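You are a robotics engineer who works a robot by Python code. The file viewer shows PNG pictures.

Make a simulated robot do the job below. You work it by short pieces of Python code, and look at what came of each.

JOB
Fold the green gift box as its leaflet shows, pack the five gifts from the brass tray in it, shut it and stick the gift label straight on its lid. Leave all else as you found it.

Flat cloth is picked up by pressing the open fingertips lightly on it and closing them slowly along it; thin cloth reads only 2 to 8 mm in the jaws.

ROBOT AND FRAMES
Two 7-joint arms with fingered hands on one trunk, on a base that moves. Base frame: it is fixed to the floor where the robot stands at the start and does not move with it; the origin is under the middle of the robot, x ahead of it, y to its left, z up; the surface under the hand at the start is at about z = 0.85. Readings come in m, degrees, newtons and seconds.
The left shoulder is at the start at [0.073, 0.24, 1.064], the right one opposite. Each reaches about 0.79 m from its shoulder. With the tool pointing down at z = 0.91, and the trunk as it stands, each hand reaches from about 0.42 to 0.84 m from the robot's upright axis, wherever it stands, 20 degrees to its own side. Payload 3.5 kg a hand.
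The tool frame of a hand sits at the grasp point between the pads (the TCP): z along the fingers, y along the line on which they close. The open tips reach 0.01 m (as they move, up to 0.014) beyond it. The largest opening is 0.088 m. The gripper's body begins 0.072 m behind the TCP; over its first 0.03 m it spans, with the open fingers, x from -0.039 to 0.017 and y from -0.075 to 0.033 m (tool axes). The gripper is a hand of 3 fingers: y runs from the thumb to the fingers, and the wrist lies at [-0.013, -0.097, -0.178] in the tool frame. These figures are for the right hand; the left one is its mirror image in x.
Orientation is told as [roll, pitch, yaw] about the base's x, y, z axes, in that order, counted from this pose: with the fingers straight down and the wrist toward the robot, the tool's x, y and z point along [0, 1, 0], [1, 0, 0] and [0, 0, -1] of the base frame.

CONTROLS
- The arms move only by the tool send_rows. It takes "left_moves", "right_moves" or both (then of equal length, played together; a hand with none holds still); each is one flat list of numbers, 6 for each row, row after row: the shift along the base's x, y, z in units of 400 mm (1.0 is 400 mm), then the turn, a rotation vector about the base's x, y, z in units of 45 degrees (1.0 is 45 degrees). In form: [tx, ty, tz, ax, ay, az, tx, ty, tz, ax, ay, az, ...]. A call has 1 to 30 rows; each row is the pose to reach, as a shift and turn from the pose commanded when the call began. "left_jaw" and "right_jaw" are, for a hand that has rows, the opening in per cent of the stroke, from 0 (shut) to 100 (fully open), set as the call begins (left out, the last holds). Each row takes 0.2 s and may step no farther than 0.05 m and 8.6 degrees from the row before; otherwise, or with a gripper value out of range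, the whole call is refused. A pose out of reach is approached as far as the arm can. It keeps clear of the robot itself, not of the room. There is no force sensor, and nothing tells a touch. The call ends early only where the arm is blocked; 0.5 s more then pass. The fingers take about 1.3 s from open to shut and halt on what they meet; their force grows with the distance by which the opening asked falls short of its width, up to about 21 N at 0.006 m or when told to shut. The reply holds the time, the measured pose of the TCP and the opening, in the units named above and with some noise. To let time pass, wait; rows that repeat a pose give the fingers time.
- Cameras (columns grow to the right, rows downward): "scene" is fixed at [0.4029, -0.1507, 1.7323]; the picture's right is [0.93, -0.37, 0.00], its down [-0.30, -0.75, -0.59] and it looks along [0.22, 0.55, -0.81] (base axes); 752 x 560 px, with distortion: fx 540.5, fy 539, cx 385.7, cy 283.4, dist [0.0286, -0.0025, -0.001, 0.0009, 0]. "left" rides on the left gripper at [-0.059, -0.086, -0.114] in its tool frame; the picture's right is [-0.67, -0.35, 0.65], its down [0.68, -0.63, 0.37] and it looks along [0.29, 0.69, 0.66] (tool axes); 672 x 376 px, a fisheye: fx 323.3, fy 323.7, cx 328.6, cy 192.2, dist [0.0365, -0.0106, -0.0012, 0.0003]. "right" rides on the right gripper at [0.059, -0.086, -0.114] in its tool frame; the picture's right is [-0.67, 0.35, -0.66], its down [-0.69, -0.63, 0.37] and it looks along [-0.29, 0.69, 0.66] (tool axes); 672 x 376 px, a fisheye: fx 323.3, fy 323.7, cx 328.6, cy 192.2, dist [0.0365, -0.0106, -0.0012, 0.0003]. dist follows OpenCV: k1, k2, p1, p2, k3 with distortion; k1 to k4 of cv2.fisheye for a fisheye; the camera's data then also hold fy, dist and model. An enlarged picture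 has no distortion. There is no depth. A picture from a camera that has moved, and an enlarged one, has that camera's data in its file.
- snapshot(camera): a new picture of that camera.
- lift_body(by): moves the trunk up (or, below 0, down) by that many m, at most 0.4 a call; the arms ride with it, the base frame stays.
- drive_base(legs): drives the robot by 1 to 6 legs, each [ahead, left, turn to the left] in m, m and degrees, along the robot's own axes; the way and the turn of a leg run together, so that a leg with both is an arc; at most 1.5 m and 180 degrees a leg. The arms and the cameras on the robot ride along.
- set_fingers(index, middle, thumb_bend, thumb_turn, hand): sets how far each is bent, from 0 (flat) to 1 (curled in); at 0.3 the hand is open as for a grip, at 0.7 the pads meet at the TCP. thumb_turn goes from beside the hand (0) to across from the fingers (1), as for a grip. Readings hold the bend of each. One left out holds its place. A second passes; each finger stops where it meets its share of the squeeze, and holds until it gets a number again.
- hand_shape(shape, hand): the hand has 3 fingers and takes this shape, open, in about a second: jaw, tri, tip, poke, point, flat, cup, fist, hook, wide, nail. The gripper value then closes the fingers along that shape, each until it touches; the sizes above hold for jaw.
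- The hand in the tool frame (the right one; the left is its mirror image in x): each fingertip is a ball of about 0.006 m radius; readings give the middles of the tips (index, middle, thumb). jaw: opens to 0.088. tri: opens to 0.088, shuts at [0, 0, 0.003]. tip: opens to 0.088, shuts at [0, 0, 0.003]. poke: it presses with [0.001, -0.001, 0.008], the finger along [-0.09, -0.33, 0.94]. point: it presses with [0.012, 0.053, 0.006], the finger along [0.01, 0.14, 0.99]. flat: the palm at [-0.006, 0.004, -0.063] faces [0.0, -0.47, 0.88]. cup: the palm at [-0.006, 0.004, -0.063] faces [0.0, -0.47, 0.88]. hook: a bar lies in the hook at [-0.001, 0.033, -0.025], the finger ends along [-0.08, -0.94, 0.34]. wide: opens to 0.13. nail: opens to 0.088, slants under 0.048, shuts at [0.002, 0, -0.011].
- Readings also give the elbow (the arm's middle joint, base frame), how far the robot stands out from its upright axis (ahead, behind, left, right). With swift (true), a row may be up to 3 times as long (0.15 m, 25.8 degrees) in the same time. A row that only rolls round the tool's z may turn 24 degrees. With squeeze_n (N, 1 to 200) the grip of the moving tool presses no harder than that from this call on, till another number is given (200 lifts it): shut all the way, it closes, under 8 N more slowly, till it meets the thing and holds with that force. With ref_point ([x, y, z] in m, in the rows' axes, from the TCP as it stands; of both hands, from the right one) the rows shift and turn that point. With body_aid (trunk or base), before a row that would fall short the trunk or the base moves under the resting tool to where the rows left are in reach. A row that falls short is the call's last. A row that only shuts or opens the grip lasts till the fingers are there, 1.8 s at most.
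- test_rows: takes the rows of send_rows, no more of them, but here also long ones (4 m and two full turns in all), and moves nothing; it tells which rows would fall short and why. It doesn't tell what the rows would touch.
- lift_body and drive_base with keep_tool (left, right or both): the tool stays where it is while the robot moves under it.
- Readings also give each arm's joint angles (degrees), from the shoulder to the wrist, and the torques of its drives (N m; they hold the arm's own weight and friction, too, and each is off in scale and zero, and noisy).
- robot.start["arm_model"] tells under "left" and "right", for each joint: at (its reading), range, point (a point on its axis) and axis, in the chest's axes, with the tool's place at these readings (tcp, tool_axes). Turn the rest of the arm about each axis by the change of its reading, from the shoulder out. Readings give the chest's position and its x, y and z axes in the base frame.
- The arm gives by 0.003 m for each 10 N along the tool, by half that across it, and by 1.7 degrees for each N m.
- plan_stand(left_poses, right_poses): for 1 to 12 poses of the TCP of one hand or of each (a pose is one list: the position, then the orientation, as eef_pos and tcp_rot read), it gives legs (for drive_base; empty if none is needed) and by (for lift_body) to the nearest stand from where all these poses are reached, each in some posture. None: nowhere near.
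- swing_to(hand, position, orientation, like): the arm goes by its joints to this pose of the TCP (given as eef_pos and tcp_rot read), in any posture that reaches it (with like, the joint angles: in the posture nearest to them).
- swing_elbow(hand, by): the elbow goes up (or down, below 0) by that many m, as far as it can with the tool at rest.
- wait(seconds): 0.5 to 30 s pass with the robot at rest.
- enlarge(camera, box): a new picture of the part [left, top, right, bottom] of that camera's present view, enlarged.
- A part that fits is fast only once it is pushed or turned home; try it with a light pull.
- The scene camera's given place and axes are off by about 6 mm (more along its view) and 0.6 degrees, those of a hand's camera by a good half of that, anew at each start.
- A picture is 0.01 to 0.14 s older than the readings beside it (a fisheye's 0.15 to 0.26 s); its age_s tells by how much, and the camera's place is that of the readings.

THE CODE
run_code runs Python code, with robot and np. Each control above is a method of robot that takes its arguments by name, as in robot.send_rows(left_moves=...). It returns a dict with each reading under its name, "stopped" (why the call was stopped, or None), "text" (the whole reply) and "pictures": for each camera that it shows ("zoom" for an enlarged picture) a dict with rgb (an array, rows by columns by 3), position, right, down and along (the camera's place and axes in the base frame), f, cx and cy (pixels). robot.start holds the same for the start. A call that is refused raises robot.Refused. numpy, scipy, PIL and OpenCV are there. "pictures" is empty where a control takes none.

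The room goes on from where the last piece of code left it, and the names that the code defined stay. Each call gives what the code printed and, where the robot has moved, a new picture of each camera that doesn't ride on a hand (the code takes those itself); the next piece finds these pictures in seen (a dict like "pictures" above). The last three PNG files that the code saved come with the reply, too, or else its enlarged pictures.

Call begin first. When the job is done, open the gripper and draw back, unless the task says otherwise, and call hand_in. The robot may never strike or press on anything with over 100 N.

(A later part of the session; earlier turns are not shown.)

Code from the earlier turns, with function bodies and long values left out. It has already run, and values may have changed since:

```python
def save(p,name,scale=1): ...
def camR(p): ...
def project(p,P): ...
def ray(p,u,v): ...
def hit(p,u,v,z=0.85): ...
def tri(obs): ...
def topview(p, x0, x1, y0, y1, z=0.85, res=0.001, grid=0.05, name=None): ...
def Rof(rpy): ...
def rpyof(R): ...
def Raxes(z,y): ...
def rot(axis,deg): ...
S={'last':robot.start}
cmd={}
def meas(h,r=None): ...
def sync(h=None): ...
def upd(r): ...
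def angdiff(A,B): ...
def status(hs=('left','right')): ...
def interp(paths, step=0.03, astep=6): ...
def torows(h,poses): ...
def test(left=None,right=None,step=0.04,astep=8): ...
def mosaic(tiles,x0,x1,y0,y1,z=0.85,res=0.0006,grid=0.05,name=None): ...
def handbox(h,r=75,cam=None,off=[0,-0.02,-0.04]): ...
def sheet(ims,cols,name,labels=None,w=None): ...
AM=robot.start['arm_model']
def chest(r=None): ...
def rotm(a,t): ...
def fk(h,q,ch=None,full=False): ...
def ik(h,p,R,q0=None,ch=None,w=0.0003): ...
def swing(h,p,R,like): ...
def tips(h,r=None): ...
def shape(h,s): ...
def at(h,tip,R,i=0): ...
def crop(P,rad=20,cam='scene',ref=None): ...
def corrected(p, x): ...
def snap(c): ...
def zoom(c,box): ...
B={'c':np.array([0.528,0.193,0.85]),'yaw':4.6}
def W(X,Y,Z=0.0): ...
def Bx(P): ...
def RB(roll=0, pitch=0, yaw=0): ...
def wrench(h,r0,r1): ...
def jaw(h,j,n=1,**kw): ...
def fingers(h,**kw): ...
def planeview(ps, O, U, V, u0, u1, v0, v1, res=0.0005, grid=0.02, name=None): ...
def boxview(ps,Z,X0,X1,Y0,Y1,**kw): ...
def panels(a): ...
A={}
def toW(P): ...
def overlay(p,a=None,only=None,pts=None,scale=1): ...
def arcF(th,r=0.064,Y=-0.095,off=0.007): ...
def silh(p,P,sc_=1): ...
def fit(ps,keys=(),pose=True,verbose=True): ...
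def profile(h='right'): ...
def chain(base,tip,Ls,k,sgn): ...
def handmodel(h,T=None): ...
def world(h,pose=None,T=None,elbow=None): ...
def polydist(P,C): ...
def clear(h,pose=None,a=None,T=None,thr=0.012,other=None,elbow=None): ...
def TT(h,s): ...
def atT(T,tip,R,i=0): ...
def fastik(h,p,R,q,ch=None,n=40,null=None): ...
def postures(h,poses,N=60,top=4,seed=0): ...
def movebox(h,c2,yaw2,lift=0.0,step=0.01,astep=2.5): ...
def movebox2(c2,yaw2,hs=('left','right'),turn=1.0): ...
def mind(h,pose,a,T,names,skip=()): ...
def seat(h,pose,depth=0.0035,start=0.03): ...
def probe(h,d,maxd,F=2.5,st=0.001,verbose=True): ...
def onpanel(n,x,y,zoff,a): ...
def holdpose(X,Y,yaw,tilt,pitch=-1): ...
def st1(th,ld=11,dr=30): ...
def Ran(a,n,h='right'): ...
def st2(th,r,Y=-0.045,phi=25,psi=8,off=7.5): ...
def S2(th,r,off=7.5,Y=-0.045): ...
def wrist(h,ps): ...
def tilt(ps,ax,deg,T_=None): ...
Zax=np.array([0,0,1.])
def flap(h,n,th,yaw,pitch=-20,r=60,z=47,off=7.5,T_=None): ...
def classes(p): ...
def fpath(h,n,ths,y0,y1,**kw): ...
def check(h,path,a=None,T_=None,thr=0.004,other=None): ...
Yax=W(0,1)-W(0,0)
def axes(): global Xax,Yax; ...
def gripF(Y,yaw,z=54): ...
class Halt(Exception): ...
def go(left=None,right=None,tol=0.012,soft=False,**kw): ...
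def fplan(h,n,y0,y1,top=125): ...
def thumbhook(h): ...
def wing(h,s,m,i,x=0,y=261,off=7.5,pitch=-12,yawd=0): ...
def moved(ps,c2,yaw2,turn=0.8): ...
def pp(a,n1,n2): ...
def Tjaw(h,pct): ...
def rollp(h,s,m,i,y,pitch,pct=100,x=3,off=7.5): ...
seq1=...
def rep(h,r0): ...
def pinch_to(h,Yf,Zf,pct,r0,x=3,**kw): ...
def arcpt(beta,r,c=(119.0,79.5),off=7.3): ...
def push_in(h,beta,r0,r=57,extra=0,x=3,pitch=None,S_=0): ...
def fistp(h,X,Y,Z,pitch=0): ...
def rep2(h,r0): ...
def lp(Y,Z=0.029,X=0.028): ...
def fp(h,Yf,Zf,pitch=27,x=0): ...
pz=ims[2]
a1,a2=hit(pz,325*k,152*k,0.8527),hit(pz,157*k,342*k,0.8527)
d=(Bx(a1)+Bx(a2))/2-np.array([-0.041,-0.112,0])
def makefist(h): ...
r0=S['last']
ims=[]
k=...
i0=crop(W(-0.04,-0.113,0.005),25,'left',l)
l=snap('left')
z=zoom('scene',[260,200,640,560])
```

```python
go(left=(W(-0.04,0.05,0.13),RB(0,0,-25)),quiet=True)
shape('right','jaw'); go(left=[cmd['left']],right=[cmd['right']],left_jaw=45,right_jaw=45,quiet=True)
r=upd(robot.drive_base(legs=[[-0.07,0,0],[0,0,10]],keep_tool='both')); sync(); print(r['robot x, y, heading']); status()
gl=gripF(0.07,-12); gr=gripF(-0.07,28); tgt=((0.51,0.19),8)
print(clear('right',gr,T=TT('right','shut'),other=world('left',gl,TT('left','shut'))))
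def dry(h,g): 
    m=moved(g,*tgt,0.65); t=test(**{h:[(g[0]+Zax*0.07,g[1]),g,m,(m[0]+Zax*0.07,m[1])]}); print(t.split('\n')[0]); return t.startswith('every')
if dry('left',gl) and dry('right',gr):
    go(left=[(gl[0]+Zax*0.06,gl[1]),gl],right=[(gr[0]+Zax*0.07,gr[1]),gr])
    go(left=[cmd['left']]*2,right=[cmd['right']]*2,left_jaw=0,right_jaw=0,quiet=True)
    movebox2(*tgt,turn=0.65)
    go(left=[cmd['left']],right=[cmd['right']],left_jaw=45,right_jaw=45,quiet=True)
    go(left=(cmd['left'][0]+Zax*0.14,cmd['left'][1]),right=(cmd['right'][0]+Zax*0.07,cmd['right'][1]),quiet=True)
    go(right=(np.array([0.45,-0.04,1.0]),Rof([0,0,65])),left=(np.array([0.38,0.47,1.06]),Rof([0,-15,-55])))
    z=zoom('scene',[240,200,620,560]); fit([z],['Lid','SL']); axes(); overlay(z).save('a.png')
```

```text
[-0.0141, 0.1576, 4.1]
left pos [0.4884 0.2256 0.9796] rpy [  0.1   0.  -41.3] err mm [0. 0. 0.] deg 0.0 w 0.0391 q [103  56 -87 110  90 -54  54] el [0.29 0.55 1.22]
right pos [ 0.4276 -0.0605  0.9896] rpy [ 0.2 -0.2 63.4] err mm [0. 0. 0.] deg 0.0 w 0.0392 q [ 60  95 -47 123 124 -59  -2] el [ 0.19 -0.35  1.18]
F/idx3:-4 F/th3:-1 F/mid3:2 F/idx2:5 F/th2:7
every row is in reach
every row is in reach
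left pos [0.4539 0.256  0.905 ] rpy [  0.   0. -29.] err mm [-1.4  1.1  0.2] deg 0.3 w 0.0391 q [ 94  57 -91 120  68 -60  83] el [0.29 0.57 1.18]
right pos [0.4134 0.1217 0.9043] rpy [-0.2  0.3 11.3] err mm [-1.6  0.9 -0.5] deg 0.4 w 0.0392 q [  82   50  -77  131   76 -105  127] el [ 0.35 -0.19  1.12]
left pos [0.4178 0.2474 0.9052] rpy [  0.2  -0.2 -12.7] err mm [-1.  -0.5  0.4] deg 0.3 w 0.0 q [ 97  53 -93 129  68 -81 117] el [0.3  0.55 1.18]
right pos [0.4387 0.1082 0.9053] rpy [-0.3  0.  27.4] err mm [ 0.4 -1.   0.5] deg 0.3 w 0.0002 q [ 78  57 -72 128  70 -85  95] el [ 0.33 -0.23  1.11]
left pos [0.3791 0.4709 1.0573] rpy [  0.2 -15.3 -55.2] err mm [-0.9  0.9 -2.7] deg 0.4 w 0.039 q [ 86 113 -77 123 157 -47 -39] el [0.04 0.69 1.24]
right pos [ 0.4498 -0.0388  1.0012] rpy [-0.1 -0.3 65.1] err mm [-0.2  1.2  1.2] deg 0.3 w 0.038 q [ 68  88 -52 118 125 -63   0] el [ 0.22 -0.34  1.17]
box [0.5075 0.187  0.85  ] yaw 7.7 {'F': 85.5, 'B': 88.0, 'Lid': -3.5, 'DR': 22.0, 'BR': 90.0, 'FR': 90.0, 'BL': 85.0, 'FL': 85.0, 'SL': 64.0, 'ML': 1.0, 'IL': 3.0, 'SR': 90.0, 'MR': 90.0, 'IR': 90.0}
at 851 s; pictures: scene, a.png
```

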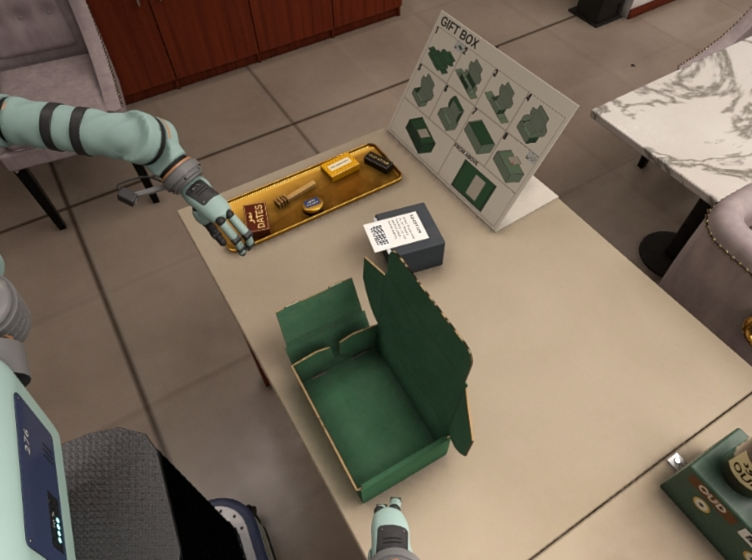

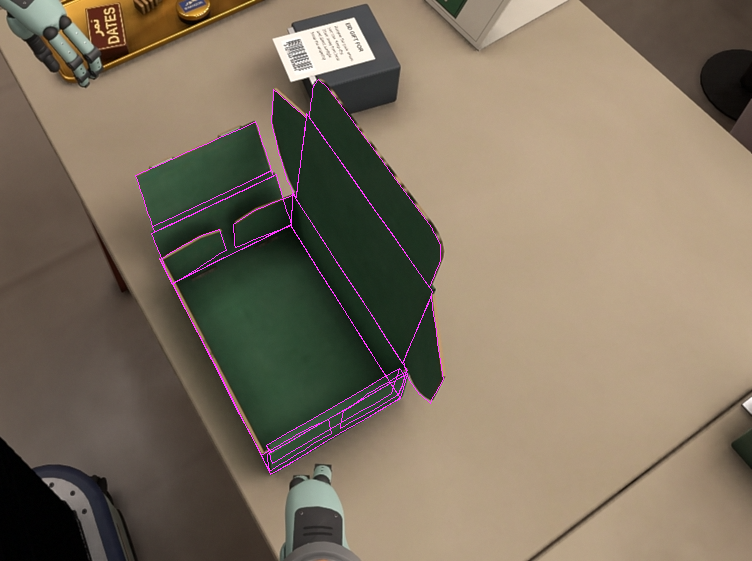

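```python
status()
print(seq1)
print(A, B)
p=snap('scene')
```

```text
left pos [0.3791 0.4709 1.0573] rpy [  0.2 -15.3 -55.2] err mm [-0.9  0.9 -2.7] deg 0.4 w 0.039 q [ 86 113 -77 123 157 -47 -39] el [0.04 0.69 1.24]
right pos [ 0.4498 -0.0388  1.0012] rpy [-0.1 -0.3 65.1] err mm [-0.2  1.2  1.2] deg 0.3 w 0.038 q [ 68  88 -52 118 125 -63   0] el [ 0.22 -0.34  1.17]
[(64, 2, 2, 257, -32, 100, 3, 20), (66, 2, 2, 257, -32), (76, 10, 9, 257, -28), (86, 18, 16, 257, -20), (89, 28, 25, 256, -12), (89, 38, 33, 255, -6), (89, 48, 42, 254, 0)]
{'F': 85.5, 'B': np.float64(88.0), 'Lid': np.float64(-3.5), 'DR': np.float64(22.0), 'BR': 90, 'FR': 90, 'BL': 85, 'FL': 85, 'SL': np.float64(64.0), 'ML': np.float64(1.0), 'IL': 3, 'SR': 90, 'MR': 90, 'IR': 90} {'c': array([0.5075, 0.187 , 0.85  ]), 'yaw': np.float64(7.7)}
at 851 s; pictures: none, as the robot has not moved
```

```python
p=snap('scene'); save(p,'scene.png',1.5)
z=zoom('scene',[240,200,620,560]); save(z,'z.png')
```

```text
at 851 s; pictures: scene.png, z.png
```

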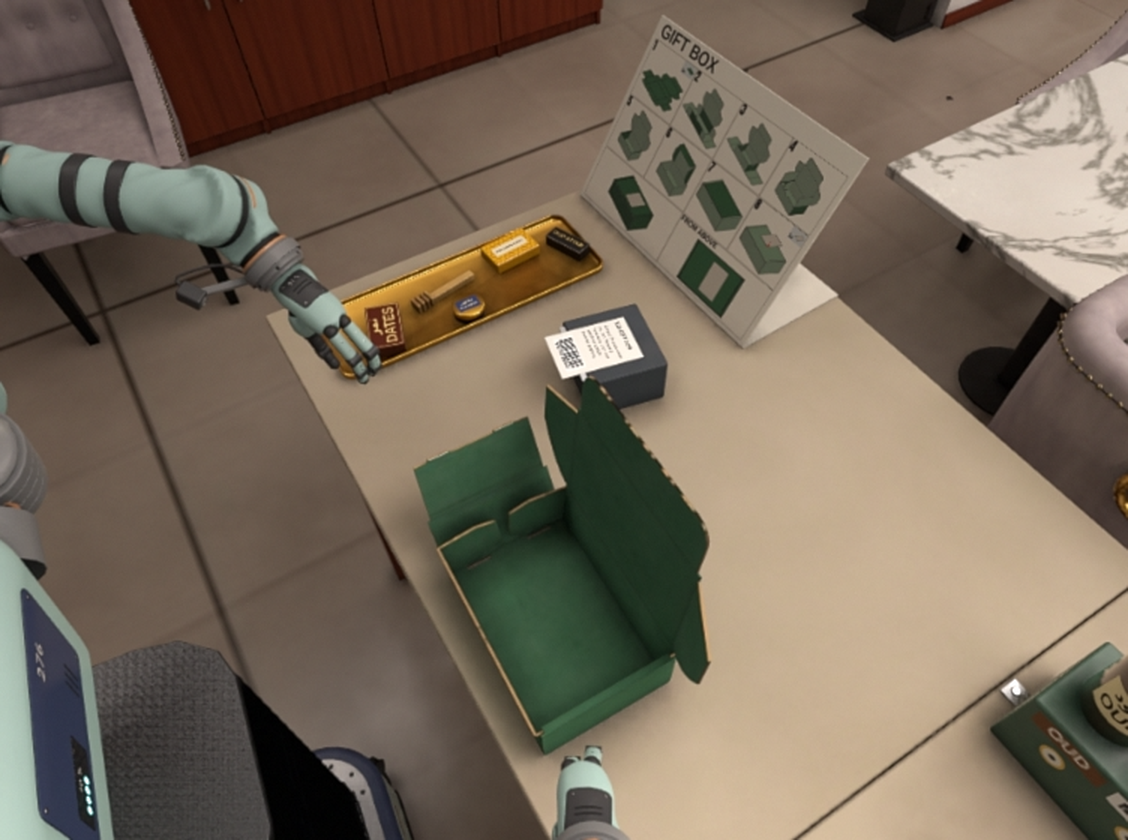

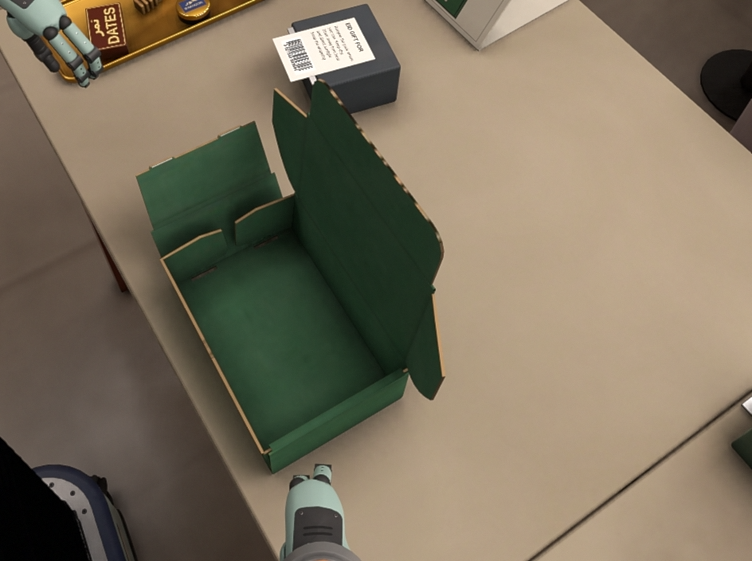

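```python
print({k:v for k,v in S['last'].items() if k not in('text','pictures')})
axes()
h='left'
Lp=[rollp(h,*q)[0] for q in seq1]
def pinchpose(h,Yf,Zf,pct=100,x=3):
    sg=1 if h=='left' else -1; Tj=Tjaw(h,pct); Rr=RB(0,0,-sg*90); return (W(x/1000,sg*Yf/1000,Zf/1000)-Rr@((Tj[0]+Tj[1])/2),Rr)
Lp+=[pinchpose(h,*arcpt(b,58)) for b in (12,30,52)]
Lp+=[fp(h,100,22),fistp(h,0,0.12,0.08,-24),fp(h,116,22)]
for p_,R_ in Lp: print(np.round(p_,3),np.round(rpyof(R_)),wrist(h,(p_,R_)))
postures('left',Lp)
hp=holdpose(0,-0.04,85,0,pitch=-1.5)
print(hp[0],wrist('right',hp))
postures('right',[(hp[0]+[0,0,0.12],hp[1]),hp])
```

```text
{'stopped': None, 't': 851.5, 'left_eef_pos': [0.3791, 0.4709, 1.0573], 'left_tcp_rot': [0.2, -15.3, -55.2], 'left_width': 0.039, 'left_shape': 'jaw', 'left_bend': [0.52, 0.52, 0.53, 1.0], 'left_fingertips': [[-0.0049, 0.0256, 0.0035], [0.0085, 0.0261, 0.0036], [0.0005, -0.0273, 0.0028]], 'left_joint angles': [86.2, 113.3, -76.9, 122.8, 157.1, -46.8, -39.2], 'left_joint torques': [8.53, 3.99, 8.66, -1.52, 0.26, 0.33, 0.13], 'left_elbow': [0.0363, 0.6864, 1.2403], 'right_eef_pos': [0.4498, -0.0388, 1.0012], 'right_tcp_rot': [-0.1, -0.3, 65.1], 'right_width': 0.038, 'right_shape': 'jaw', 'right_bend': [0.52, 0.52, 0.55, 1.0], 'right_fingertips': [[0.0045, 0.0256, 0.0049], [-0.0096, 0.0251, 0.0038], [0.0006, -0.026, 0.0017]], 'right_joint angles': [68.5, 88.5, -52.0, 118.5, 125.0, -63.2, 0.1], 'right_joint torques': [9.17, 5.06, 5.48, -0.86, 0.12, 0.18, 0.0], 'right_elbow': [0.2163, -0.3389, 1.1742], "left joints allow a turn about the tool's z of": [10.0, -20.0], "right joints allow a turn about the tool's z of": [110.0, -60.0], 'trunk travel left (down, up)': [-0.213, 0.241], 'robot x, y, heading': [-0.0141, 0.1576, 4.1], 'stands out': [0.494, 0.26, 0.596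, 0.579], 'chest position': [-0.0001, 0.1582, 1.134], 'chest axes': [[0.9852, 0.0669, -0.1579], [-0.0678, 0.9977, -0.0003], [0.1575, 0.011, 0.9875]]}
[0.476 0.424 0.943] [  0. -32. -82.] [0.4651 0.6012 1.043 ]
[0.478 0.409 0.95 ] [  0. -32. -82.] [0.4672 0.5854 1.0498]
[0.483 0.374 0.964] [ -0. -28. -82.] [0.473  0.5429 1.076 ]
[0.488 0.338 0.969] [  0. -20. -82.] [0.4801 0.4904 1.103 ]
[0.491 0.318 0.964] [  0. -12. -82.] [0.4855 0.4502 1.1175]
[0.492 0.308 0.955] [  0.  -6. -82.] [0.489  0.4239 1.1215]
[0.493 0.303 0.943] [  0.   0. -82.] [0.4922 0.4005 1.1208]
[0.494 0.297 0.928] [  0.   0. -82.] [0.493  0.3947 1.1056]
[0.493 0.301 0.91 ] [  0.   0. -82.] [0.4924 0.399  1.0878]
[0.491 0.314 0.891] [  0.   0. -82.] [0.4907 0.4113 1.0693]
[0.486 0.329 0.897] [  0.  27. -82.] [0.4979 0.3359 1.1   ]
[0.491 0.309 0.906] [  0. -24. -82.] [0.4819 0.4705 1.0287]
[0.484 0.344 0.897] [  0.  27. -82.] [0.4958 0.3517 1.1   ]
margin 45 [ 54  70 -47  81 -52  77  71] -> [ 98  53 -93  90 -96  75 126] el [0.19 0.66 1.08] [0.3  0.55 1.18]
margin 45 [ 55  71 -50  81 -49  76  70] -> [ 99  53 -96  90 -94  73 126] el [0.19 0.66 1.08] [0.3  0.54 1.19]
margin 44 [ 52  68 -43  81 -55  78  73] -> [  95   53  -89   90 -100   78  125] el [0.18 0.65 1.07] [0.3  0.55 1.17]
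margin 43 [ 51  68 -42  81 -56  79  73] -> [  94   53  -88   90 -100   79  125] el [0.18 0.65 1.07] [0.3  0.55 1.17]
[0.5129 0.1474 0.8605] [0.5302 0.0464 1.0359]
margin 50 [103  51 -91  85 -62  57 115] -> [ 91  45 -94  81 -64  47 112] el [ 0.35 -0.17  1.21] [ 0.36 -0.16  1.14]
margin 50 [ 97  51 -81  85 -73  63 119] -> [ 86  45 -84  81 -75  52 115] el [ 0.36 -0.18  1.18] [ 0.36 -0.17  1.12]
margin 50 [ 97  51 -81  85 -74  63 119] -> [ 85  45 -84  81 -76  53 115] el [ 0.36 -0.18  1.18] [ 0.36 -0.17  1.11]
margin 48 [ 89  49 -68  85 -87  72 120] -> [ 78  43 -71  81 -89  61 117] el [ 0.36 -0.18  1.14] [ 0.35 -0.18  1.08]
at 851 s; pictures: none, as the robot has not moved
```

```python
print(AM['left']['range'])
def track(h,poses,q):
    out=[]
    for p_,R_ in poses:
        q,e=fastik(h,p_,R_,q); out.append(q); print(np.round(q).astype(int),'e %.4f'%e,np.round(fk(h,q,full=True)[2][3],2))
    return out
_=track('left',Lp,[54,70,-47,81,128,-77,-109])
print()
_=track('left',Lp,[70,60,-70,81,150,-77,-109])
print()
_=track('right',[(hp[0]+[0,0,0.12],hp[1]),hp],S['last']['right_joint angles'])
print(test(right=[(hp[0]+[0,0,0.14],hp[1]),hp]))
```

```text
[[-66.0, 170.0], [-23.0, 147.0], [-147.0, 147.0], [2.0, 144.0], [-164.0, 164.0], [-164.0, 164.0], [-172.0, 172.0]]
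[ 48  65 -35  81 164 -81 -58] e 0.0002 [0.18 0.65 1.05]
[ 49  65 -36  83 162 -79 -56] e 0.0000 [0.19 0.65 1.05]
[ 54  64 -40  88 155 -73 -50] e 0.0000 [0.2  0.64 1.06]
[ 63  63 -47  91 145 -70 -40] e 0.0001 [0.23 0.63 1.08]
[ 70  61 -53  92 138 -70 -32] e 0.0000 [0.25 0.61 1.1 ]
[ 74  59 -58  92 133 -71 -26] e 0.0000 [0.26 0.6  1.11]
[ 78  57 -62  92 129 -73 -21] e 0.0000 [0.27 0.59 1.12]
[ 77  55 -62  91 127 -72 -22] e 0.0000 [0.28 0.58 1.11]
[ 75  55 -63  91 126 -70 -24] e 0.0000 [0.27 0.58 1.1 ]
[ 72  55 -62  90 125 -69 -27] e 0.0000 [0.27 0.59 1.09]
[ 88  50 -78  88 121 -87  -5] e 0.0000 [0.31 0.54 1.14]
[ 58  56 -50  88 143 -62 -51] e 0.0001 [0.23 0.61 1.04]
[ 90  52 -81  90 122 -84  -8] e 0.0000 [0.3  0.55 1.15]

[ 48  65 -35  81 164 -81 -58] e 0.0002 [0.18 0.65 1.05]
[ 49  65 -36  83 162 -79 -56] e 0.0000 [0.19 0.65 1.05]
[ 54  64 -40  88 155 -73 -50] e 0.0000 [0.2  0.64 1.06]
[ 63  63 -47  91 145 -70 -40] e 0.0001 [0.23 0.63 1.08]
[ 70  61 -53  92 138 -70 -32] e 0.0000 [0.25 0.61 1.1 ]
[ 74  59 -58  92 133 -71 -26] e 0.0000 [0.26 0.6  1.11]
[ 78  57 -62  92 129 -73 -21] e 0.0000 [0.27 0.59 1.12]
[ 77  55 -62  91 127 -72 -22] e 0.0000 [0.28 0.58 1.11]
[ 75  55 -63  91 126 -70 -24] e 0.0000 [0.27 0.58 1.1 ]
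[ 72  55 -62  90 125 -69 -27] e 0.0000 [0.27 0.59 1.09]
[ 88  50 -78  88 121 -87  -5] e 0.0000 [0.31 0.54 1.14]
[ 58  56 -50  88 143 -62 -51] e 0.0001 [0.23 0.61 1.04]
[ 90  52 -81  90 122 -84  -8] e 0.0000 [0.3  0.55 1.15]

[ 82  46 -57  85 128 -80 -15] e 0.0000 [ 0.36 -0.18  1.11]
[ 70  40 -59  81 117 -71 -25] e 0.0000 [ 0.34 -0.17  1.05]
every row is in reach
right fingertips at the last pose, as now bent (base frame): [[0.506, 0.174, 0.858], [0.52, 0.174, 0.859], [0.513, 0.123, 0.858]]
at 851 s; pictures: scene
```

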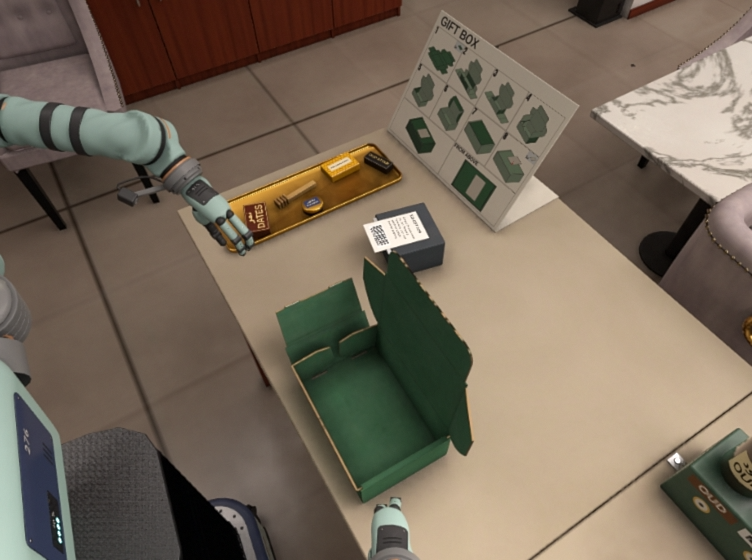

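```python
def simswing(h,p,R,like,n=12):
    q0=np.array(S['last'][h+'_joint angles']); q1,e=fastik(h,p,R,like); print('target',np.round(q1).astype(int),e)
    for t in np.linspace(0,1,n):
        P,T,pts,_=fk(h,q0+(q1-q0)*t,full=True); print(np.round(P,2),np.round(pts[3],2),clear(h,(P,T),thr=0.03,elbow=pts[3]))
go(left=(np.array([0.40,0.53,1.12]),RB(0,-15,-63)))
simswing('left',np.array([0.44,0.50,1.10]),RB(0,-32,-90),[54,70,-47,81,-52,77,71])
```

```text
left pos [0.3986 0.5282 1.1196] rpy [  0.2 -15.  -55.2] err mm [-1.4 -1.8 -0.4] deg 0.2 w 0.039 q [116 112 -99 107 165 -67 -35] el [0.04 0.68 1.24]
target [ 61  86 -41  81 -50  96  74] 3.81345740941561e-05
[0.39 0.52 1.12] [0.04 0.68 1.24] 
[0.45 0.56 1.13] [0.05 0.68 1.24] 
[0.5  0.59 1.15] [0.06 0.68 1.24] 
[0.54 0.61 1.19] [0.08 0.68 1.24] 
[0.57 0.61 1.23] [0.09 0.68 1.24] 
[0.58 0.58 1.27] [0.1  0.68 1.23] 
[0.57 0.55 1.29] [0.11 0.68 1.22] 
[0.56 0.52 1.28] [0.12 0.68 1.21] 
[0.53 0.49 1.26] [0.13 0.68 1.2 ] 
[0.5  0.47 1.21] [0.14 0.68 1.19] 
[0.47 0.48 1.15] [0.14 0.68 1.17] 
[0.44 0.5  1.1 ] [0.14 0.68 1.16]
at 853 s; pictures: scene
```

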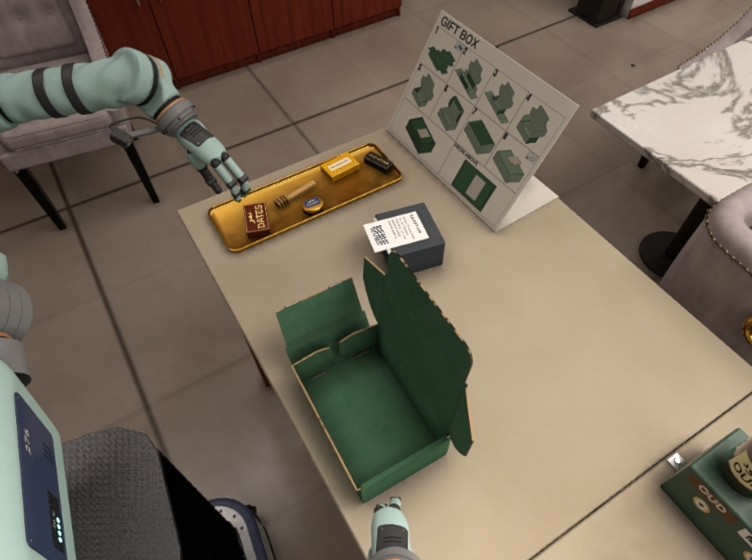

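```python
swing('left',np.array([0.44,0.50,1.10]),RB(0,-32,-90),[61,86,-41,81,-50,96,74])
hp=holdpose(0,-0.04,85,0,pitch=-1.5)
up=(hp[0]+[0,0,0.14],hp[1])
check('right',[up,hp],T_=Tjaw('right',100))
print(clear('right',hp,T=Tjaw('right',100),thr=0.03))
for ps in Lp: print(clear('left',ps,T=Tjaw('left',100),thr=-1,other=world('right',hp,Tjaw('right',100))))
```

```text
left pos [0.4408 0.5011 1.0996] rpy [  0.4 -31.9 -82.4] err mm [0. 0. 0.] deg 0.0 w 0.039 q [ 78  94 -65  84 -38  92  69] el [0.14 0.68 1.19]
check [(23, 'base/th3:0 base/idx3:1 base/mid3:1 table/th3:2 table/idx3:3 table/mid3:3')]
base/th3:0 base/idx3:1 base/mid3:1 table/th3:2 table/idx3:3 table/mid3:3 IR/th2:14 IR/th3:14 base/idx2:15 base/mid2:15 table/idx2:17 table/mid2:17 IR/th1:18 FR/th2:19 FR/th3:19 base/th2:19 MR/wrist:20 IR/wrist:20 table/th2:21 BR/th2:21 BR/th3:21 SR/th2:22 SR/th3:22 SR/wrist:22 DR/wrist:23 FR/th1:23 MR/th1:24 MR/palm:25 IR/palm:25 BR/th1:26 SR/th1:26 MR/th2:28
at 857 s; pictures: scene
```

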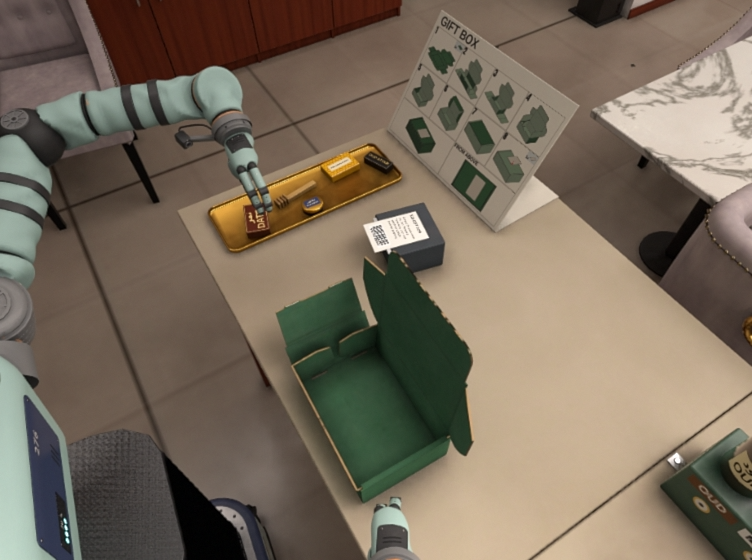

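```python
go(right=up,right_jaw=100)
seat('right',hp,depth=0.006)
p0,a0,Tj=rollp('left',*seq1[0])
print(clear('left',p0,T=Tj,thr=0.02))
pre=(p0[0]+Yax*0.02+[0,0,0.03],p0[1])
check('left',[pre,p0],T_=Tj)
go(left=[pre,p0],left_jaw=100)
r0=S['last']
z=zoom('scene',[240,200,620,560]); save(z,'z.png')
```

```text
right pos [0.5118 0.1515 1.0031] rpy [-0.3 -1.4 92.7] err mm [-1.1  4.1  2.6] deg 0.3 w 0.0852 q [ 87  49 -57  88 131 -81 -11] el [ 0.36 -0.18  1.13]
right seated [ 0.5 -0.  11.9] [[-0.0026, 0.0095, 0.0092], [0.013, 0.0114, 0.0091], [-0.0057, -0.0883, 0.0081]]
IL/idx3:13 IL/mid3:13 IL/mid2:14 IL/idx2:14
check clear
left pos [0.4766 0.4244 0.9455] rpy [ -0.4 -32.1 -82.3] err mm [ 0.4 -0.1  2.1] deg 0.4 w 0.0873 q [ 67  77 -68  85 -35  71  65] el [0.2  0.66 1.12]
at 863 s; pictures: scene, z.png
```

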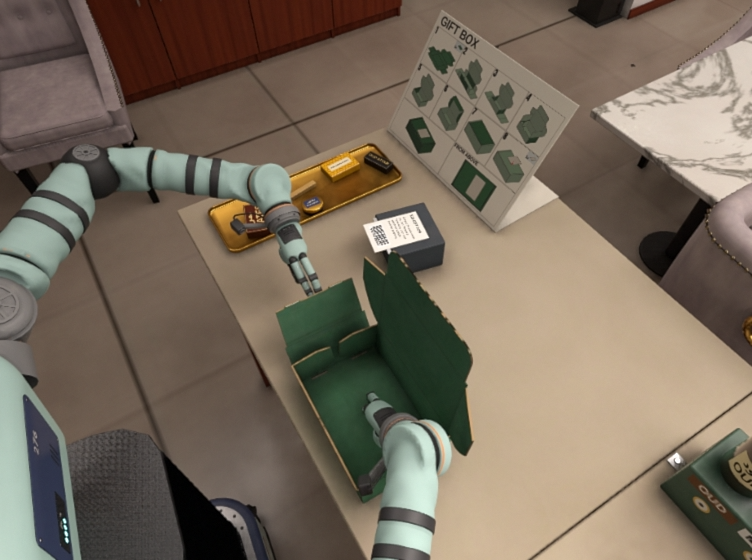

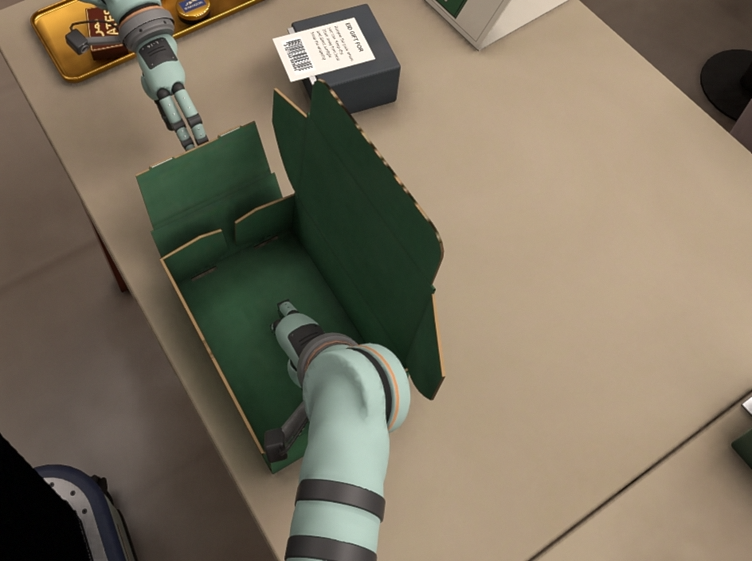

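```python
ims=[]
for q in seq1[1:]:
    ps,a,Tj=rollp('left',*q)
    go(left=ps,step=0.008,astep=4,quiet=True); print(q,end=' '); rep('left',r0)
    if q in (seq1[3],seq1[-1]): ims.append(zoom('scene',[240,200,480,400]))
sheet(ims,2,'z.png')
```

```text
(66, 2, 2, 257, -32) F [-0.2  0.5  0.2] err [ 0.2 -1.7  1.4] w 0.0873 [[179.4, 125.9], [177.8, 125.2], [263.9, 73.7]]
(76, 10, 9, 257, -28) F [-0.7  1.1  0.1] err [ 0.2 -1.   1.9] w 0.0883 [[143.0, 137.8], [141.6, 136.3], [230.6, 91.1]]
(86, 18, 16, 257, -20) F [-1.4  2.6  0.3] err [-0.8  0.2  0.7] w 0.0874 [[105.9, 134.7], [105.7, 133.6], [199.2, 100.8]]
(89, 28, 25, 256, -12) F [-1.2  3.8  2. ] err [-0.7  0.9  1.9] w 0.088 [[84.5, 123.9], [84.7, 121.4], [181.7, 103.4]]
(89, 38, 33, 255, -6) F [-2.6  3.5  2.9] err [-0.2 -1.   1.4] w 0.088 [[72.3, 109.3], [70.2, 109.2], [171.1, 99.1]]
(89, 48, 42, 254, 0) F [-0.9  1.4  2.9] err [-1.3 -0.3  2.7] w 0.088 [[67.5, 93.6], [65.3, 92.9], [166.8, 93.9]]
at 871 s; pictures: scene, z.png
```

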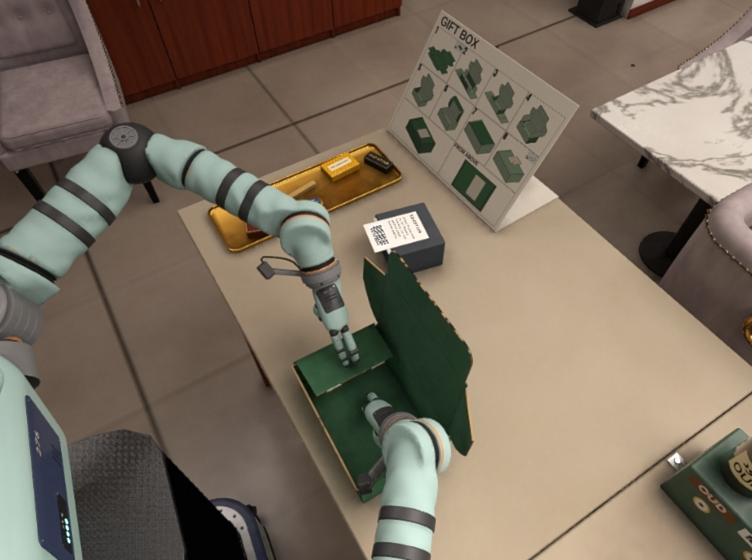

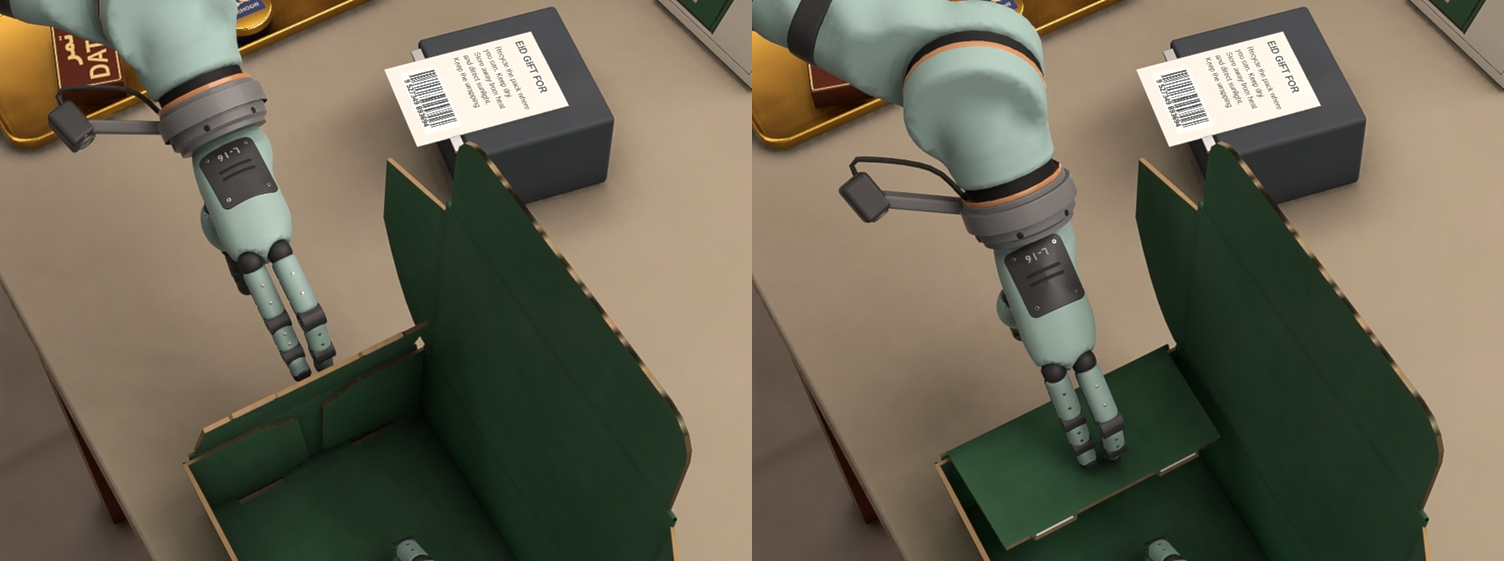

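```python
ims=[]
for b in (4,12,20,28,36,44,52):
    print(b,end=' '); e=pinch_to('left',*arcpt(b,58),100,r0)
    if b in (20,52): ims.append(zoom('scene',[260,290,420,410]))
    if e>0.007: print('stop'); break
sheet(ims,2,'z.png')
```

```text
4 F [-1.8  2.   2.5] err [-0.3 -0.6  0.5] w 0.0873 [[61.0, 84.4], [60.9, 83.6], [160.3, 84.5]]
12 F [-1.8  2.2  3.2] err [-1.4 -2.5  2.4] w 0.0876 [[59.5, 78.2], [58.4, 77.7], [158.8, 78.3]]
20 F [-1.5  1.4  3.8] err [-0.1 -1.2  0.9] w 0.0881 [[61.8, 68.5], [59.9, 67.8], [161.1, 68.8]]
28 F [-1.6  1.4  3.3] err [-0.3 -0.7  0.5] w 0.0873 [[64.7, 60.3], [63.7, 59.7], [164.0, 60.6]]
36 F [-1.4  1.5  3.8] err [-0.8 -1.6  1. ] w 0.0876 [[67.2, 53.5], [66.3, 52.9], [166.6, 53.6]]
44 F [-1.4  0.6  3.9] err [-1.1 -0.   1.4] w 0.0877 [[72.8, 47.6], [71.5, 45.0], [172.6, 47.2]]
52 F [-1.2  0.6  4.4] err [-1.  -2.1  1. ] w 0.0844 [[77.4, 41.5], [75.8, 39.3], [175.9, 40.5]]
at 881 s; pictures: scene, z.png
```

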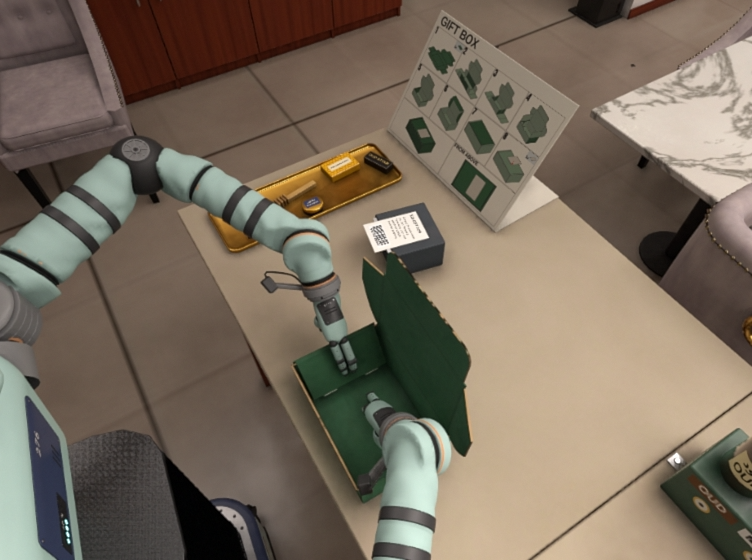

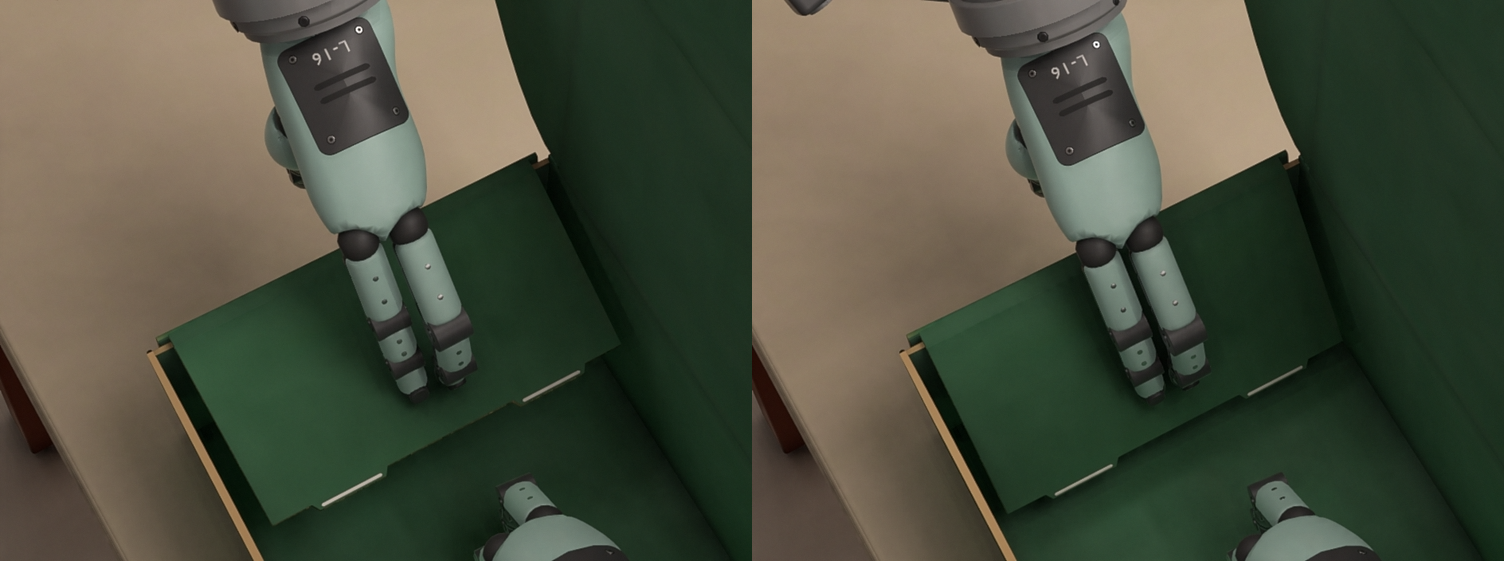

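```python
go(right=(hp[0]-[0,0,0.009],hp[1]),quiet=True)
ims=[]
for b in (57,63,69,75,80,85,90):
    e=push_in('left',b,r0)
    if b in (75,90): ims.append(zoom('scene',[260,290,420,410]))
    if e>0.007: print('stop'); break
sheet(ims,2,'z.png')
```

```text
57 F [-1.3 -1.6  0.5] err [-2.5 -1.8  2.2] w 0.0854 [[88.9, 38.8], [80.5, 37.2], [178.5, 53.1]]
63 F [-1.5 -1.1  1.6] err [-1.2 -2.1  1.2] w 0.0853 [[92.4, 34.5], [84.1, 32.4], [180.8, 54.7]]
69 F [-2.  -1.4  2.4] err [-0.1 -3.   2.1] w 0.0855 [[92.9, 31.6], [87.5, 29.9], [182.5, 58.5]]
75 F [-1.1 -5.6  6.3] err [-1.2 -4.9  2.7] w 0.085 [[93.8, 29.3], [90.4, 27.7], [183.3, 62.6]]
80 F [ -0.5 -10.9   8.4] err [-1.3 -5.5  3.8] w 0.0853 [[96.1, 29.2], [92.1, 26.0], [184.8, 66.7]]
85 F [  0.1 -13.3  10.9] err [-0.8 -6.9  4.6] w 0.085 [[95.6, 28.1], [93.8, 27.5], [185.4, 70.6]]
stop
at 890 s; pictures: scene, z.png
```

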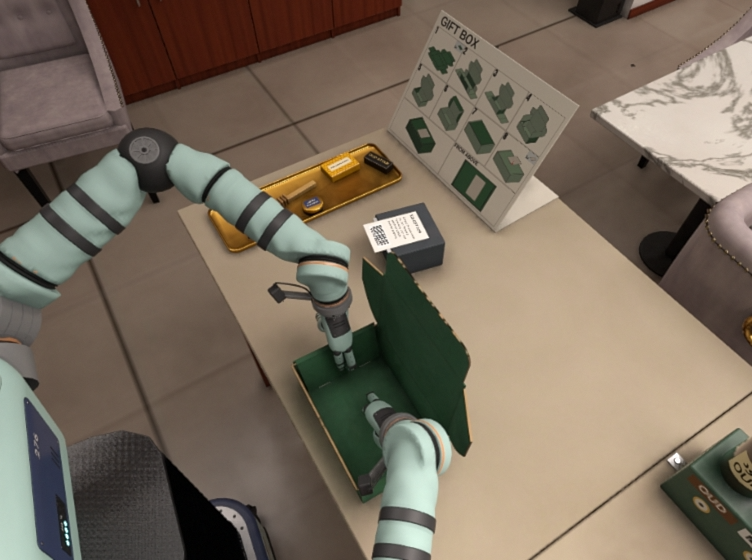

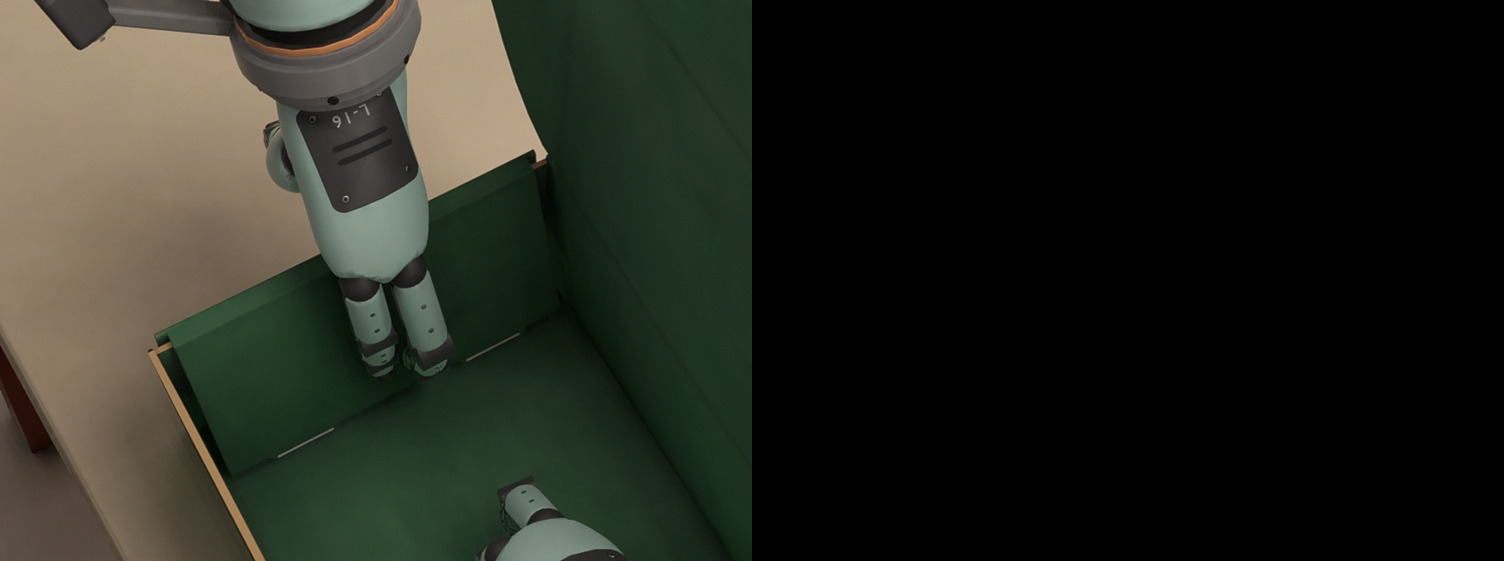

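```python
ims=[crop(W(-0.04,0.10,0.005),22),crop(W(0.04,0.10,0.005),22),crop(W(-0.07,0.115,0.075),22)]
l=snap('left'); ims.append(l)
ims.append(crop(W(-0.04,0.10,0.005),50,'left',l))
r_=snap('right'); ims.append(r_)
sheet(ims,3,'z.png',w=600)
status()
```

```text
left pos [0.488  0.3247 0.9009] rpy [ -0.3  24.7 -82.2] err mm [-0.8 -6.9  4.6] deg 1.3 w 0.085 q [ 111   51 -108   91  -80   64  127] el [0.31 0.53 1.22]
right pos [0.5108 0.1474 0.8609] rpy [-0.5 -1.4 92.7] err mm [-2.1  0.   9.4] deg 0.5 w 0.0767 q [ 73  43 -60  86 117 -70 -22] el [ 0.35 -0.18  1.04]
at 893 s; pictures: z.png
```

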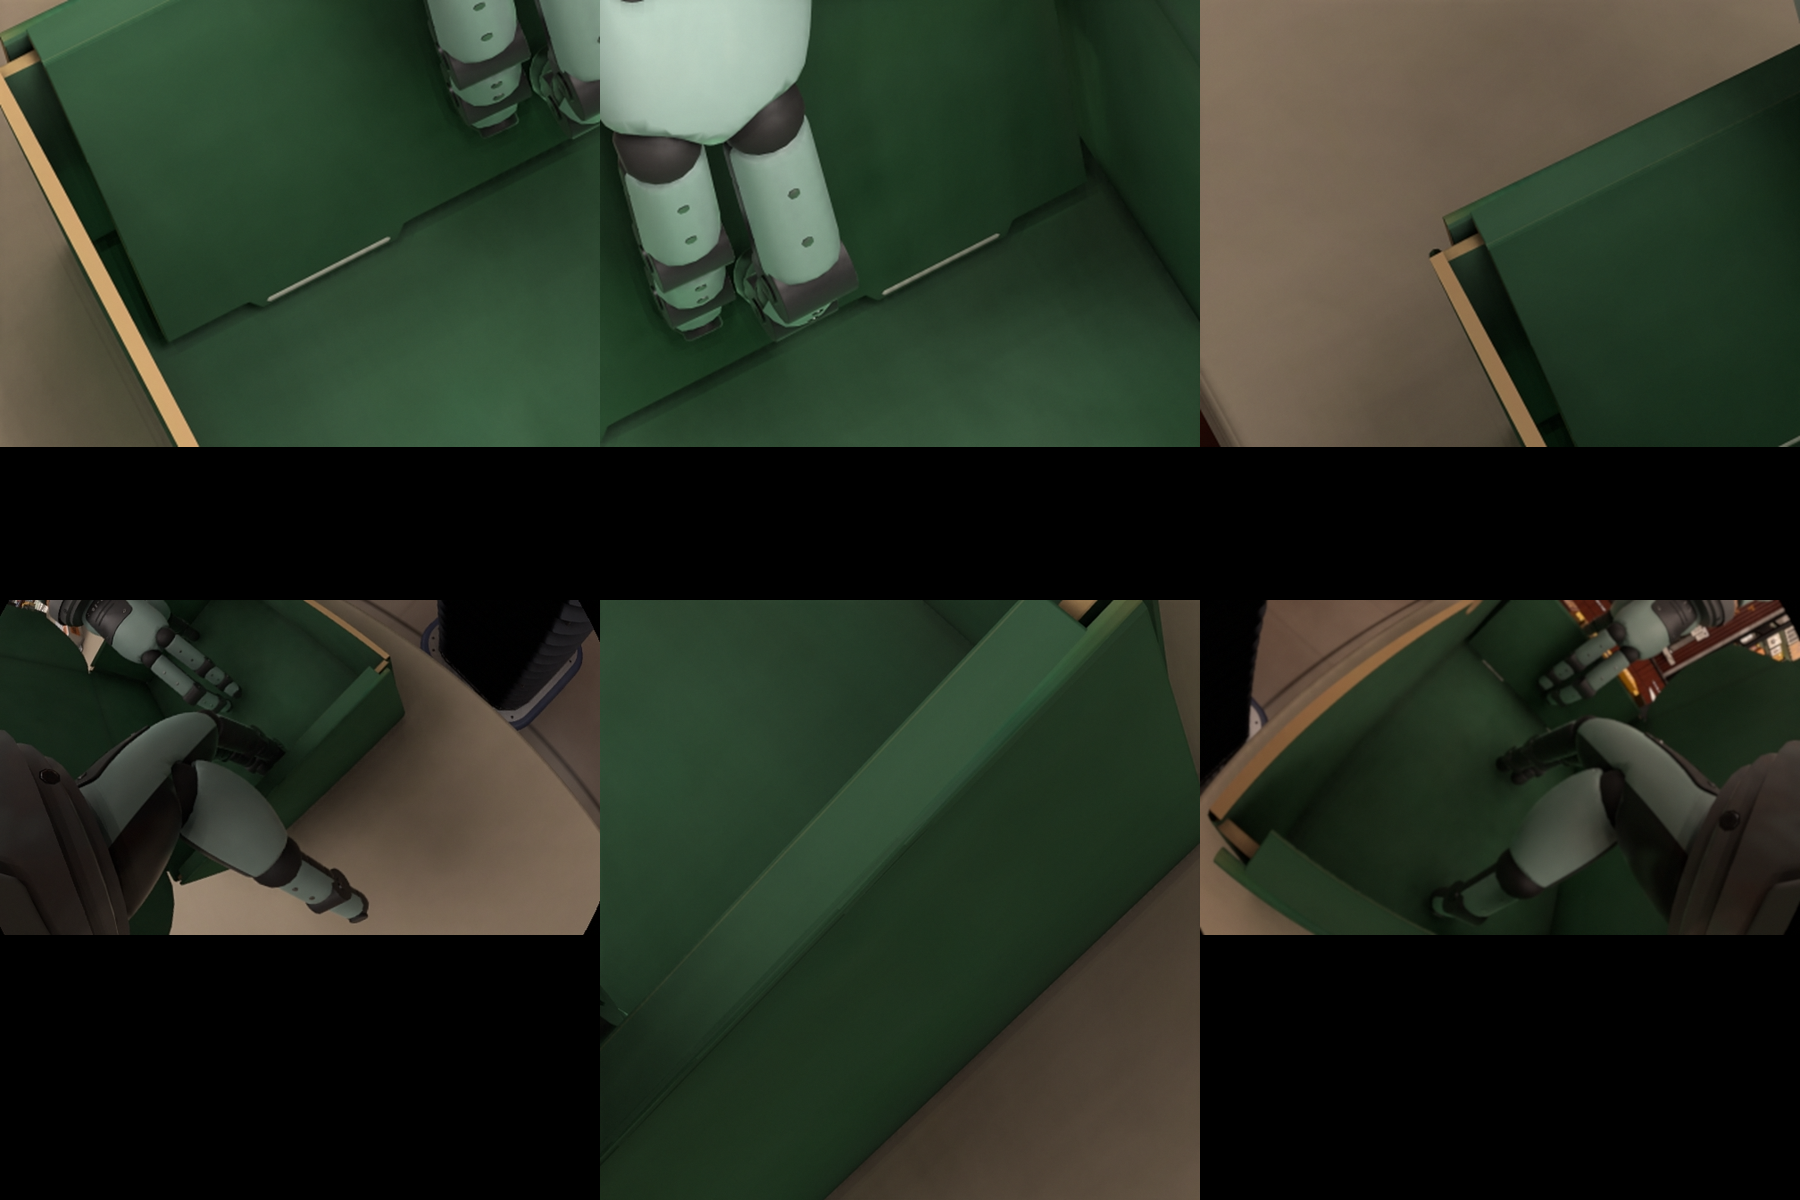

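```python
go(left=fp('left',98,29,26,x=3),step=0.003,quiet=True); rep('left',r0)
for Yf,Zf in ((101,29.5),(104,30),(107,30)):
    go(left=fp('left',Yf,Zf,26,x=3),step=0.003,quiet=True); print(Yf,end=' '); rep('left',r0)
    if np.linalg.norm(meas('left')[0]-cmd['left'][0])>0.008: break
ims=[crop(W(-0.04,0.10,0.005),22),crop(W(0.04,0.10,0.005),22)]
sheet(ims,2,'z.png')
```

```text
F [-1.4 -8.  -2.1] err [-1.1 -4.8  1.1] w 0.0851 [[98.4, 33.0], [96.0, 30.7], [183.6, 75.3]]
101 F [-1.7 -8.5  0.1] err [-1.6 -6.1  1.9] w 0.0845 [[97.6, 32.6], [95.8, 32.4], [183.2, 76.8]]
104 F [ -0.7 -11.    0.9] err [-1.  -5.6  0.3] w 0.0854 [[99.1, 31.5], [97.8, 30.0], [186.8, 75.5]]
107 F [ -0.4 -12.9   0.9] err [-1.3 -5.2  1.9] w 0.0857 [[102.2, 33.6], [99.4, 31.7], [190.2, 77.1]]
at 900 s; pictures: scene, z.png
```

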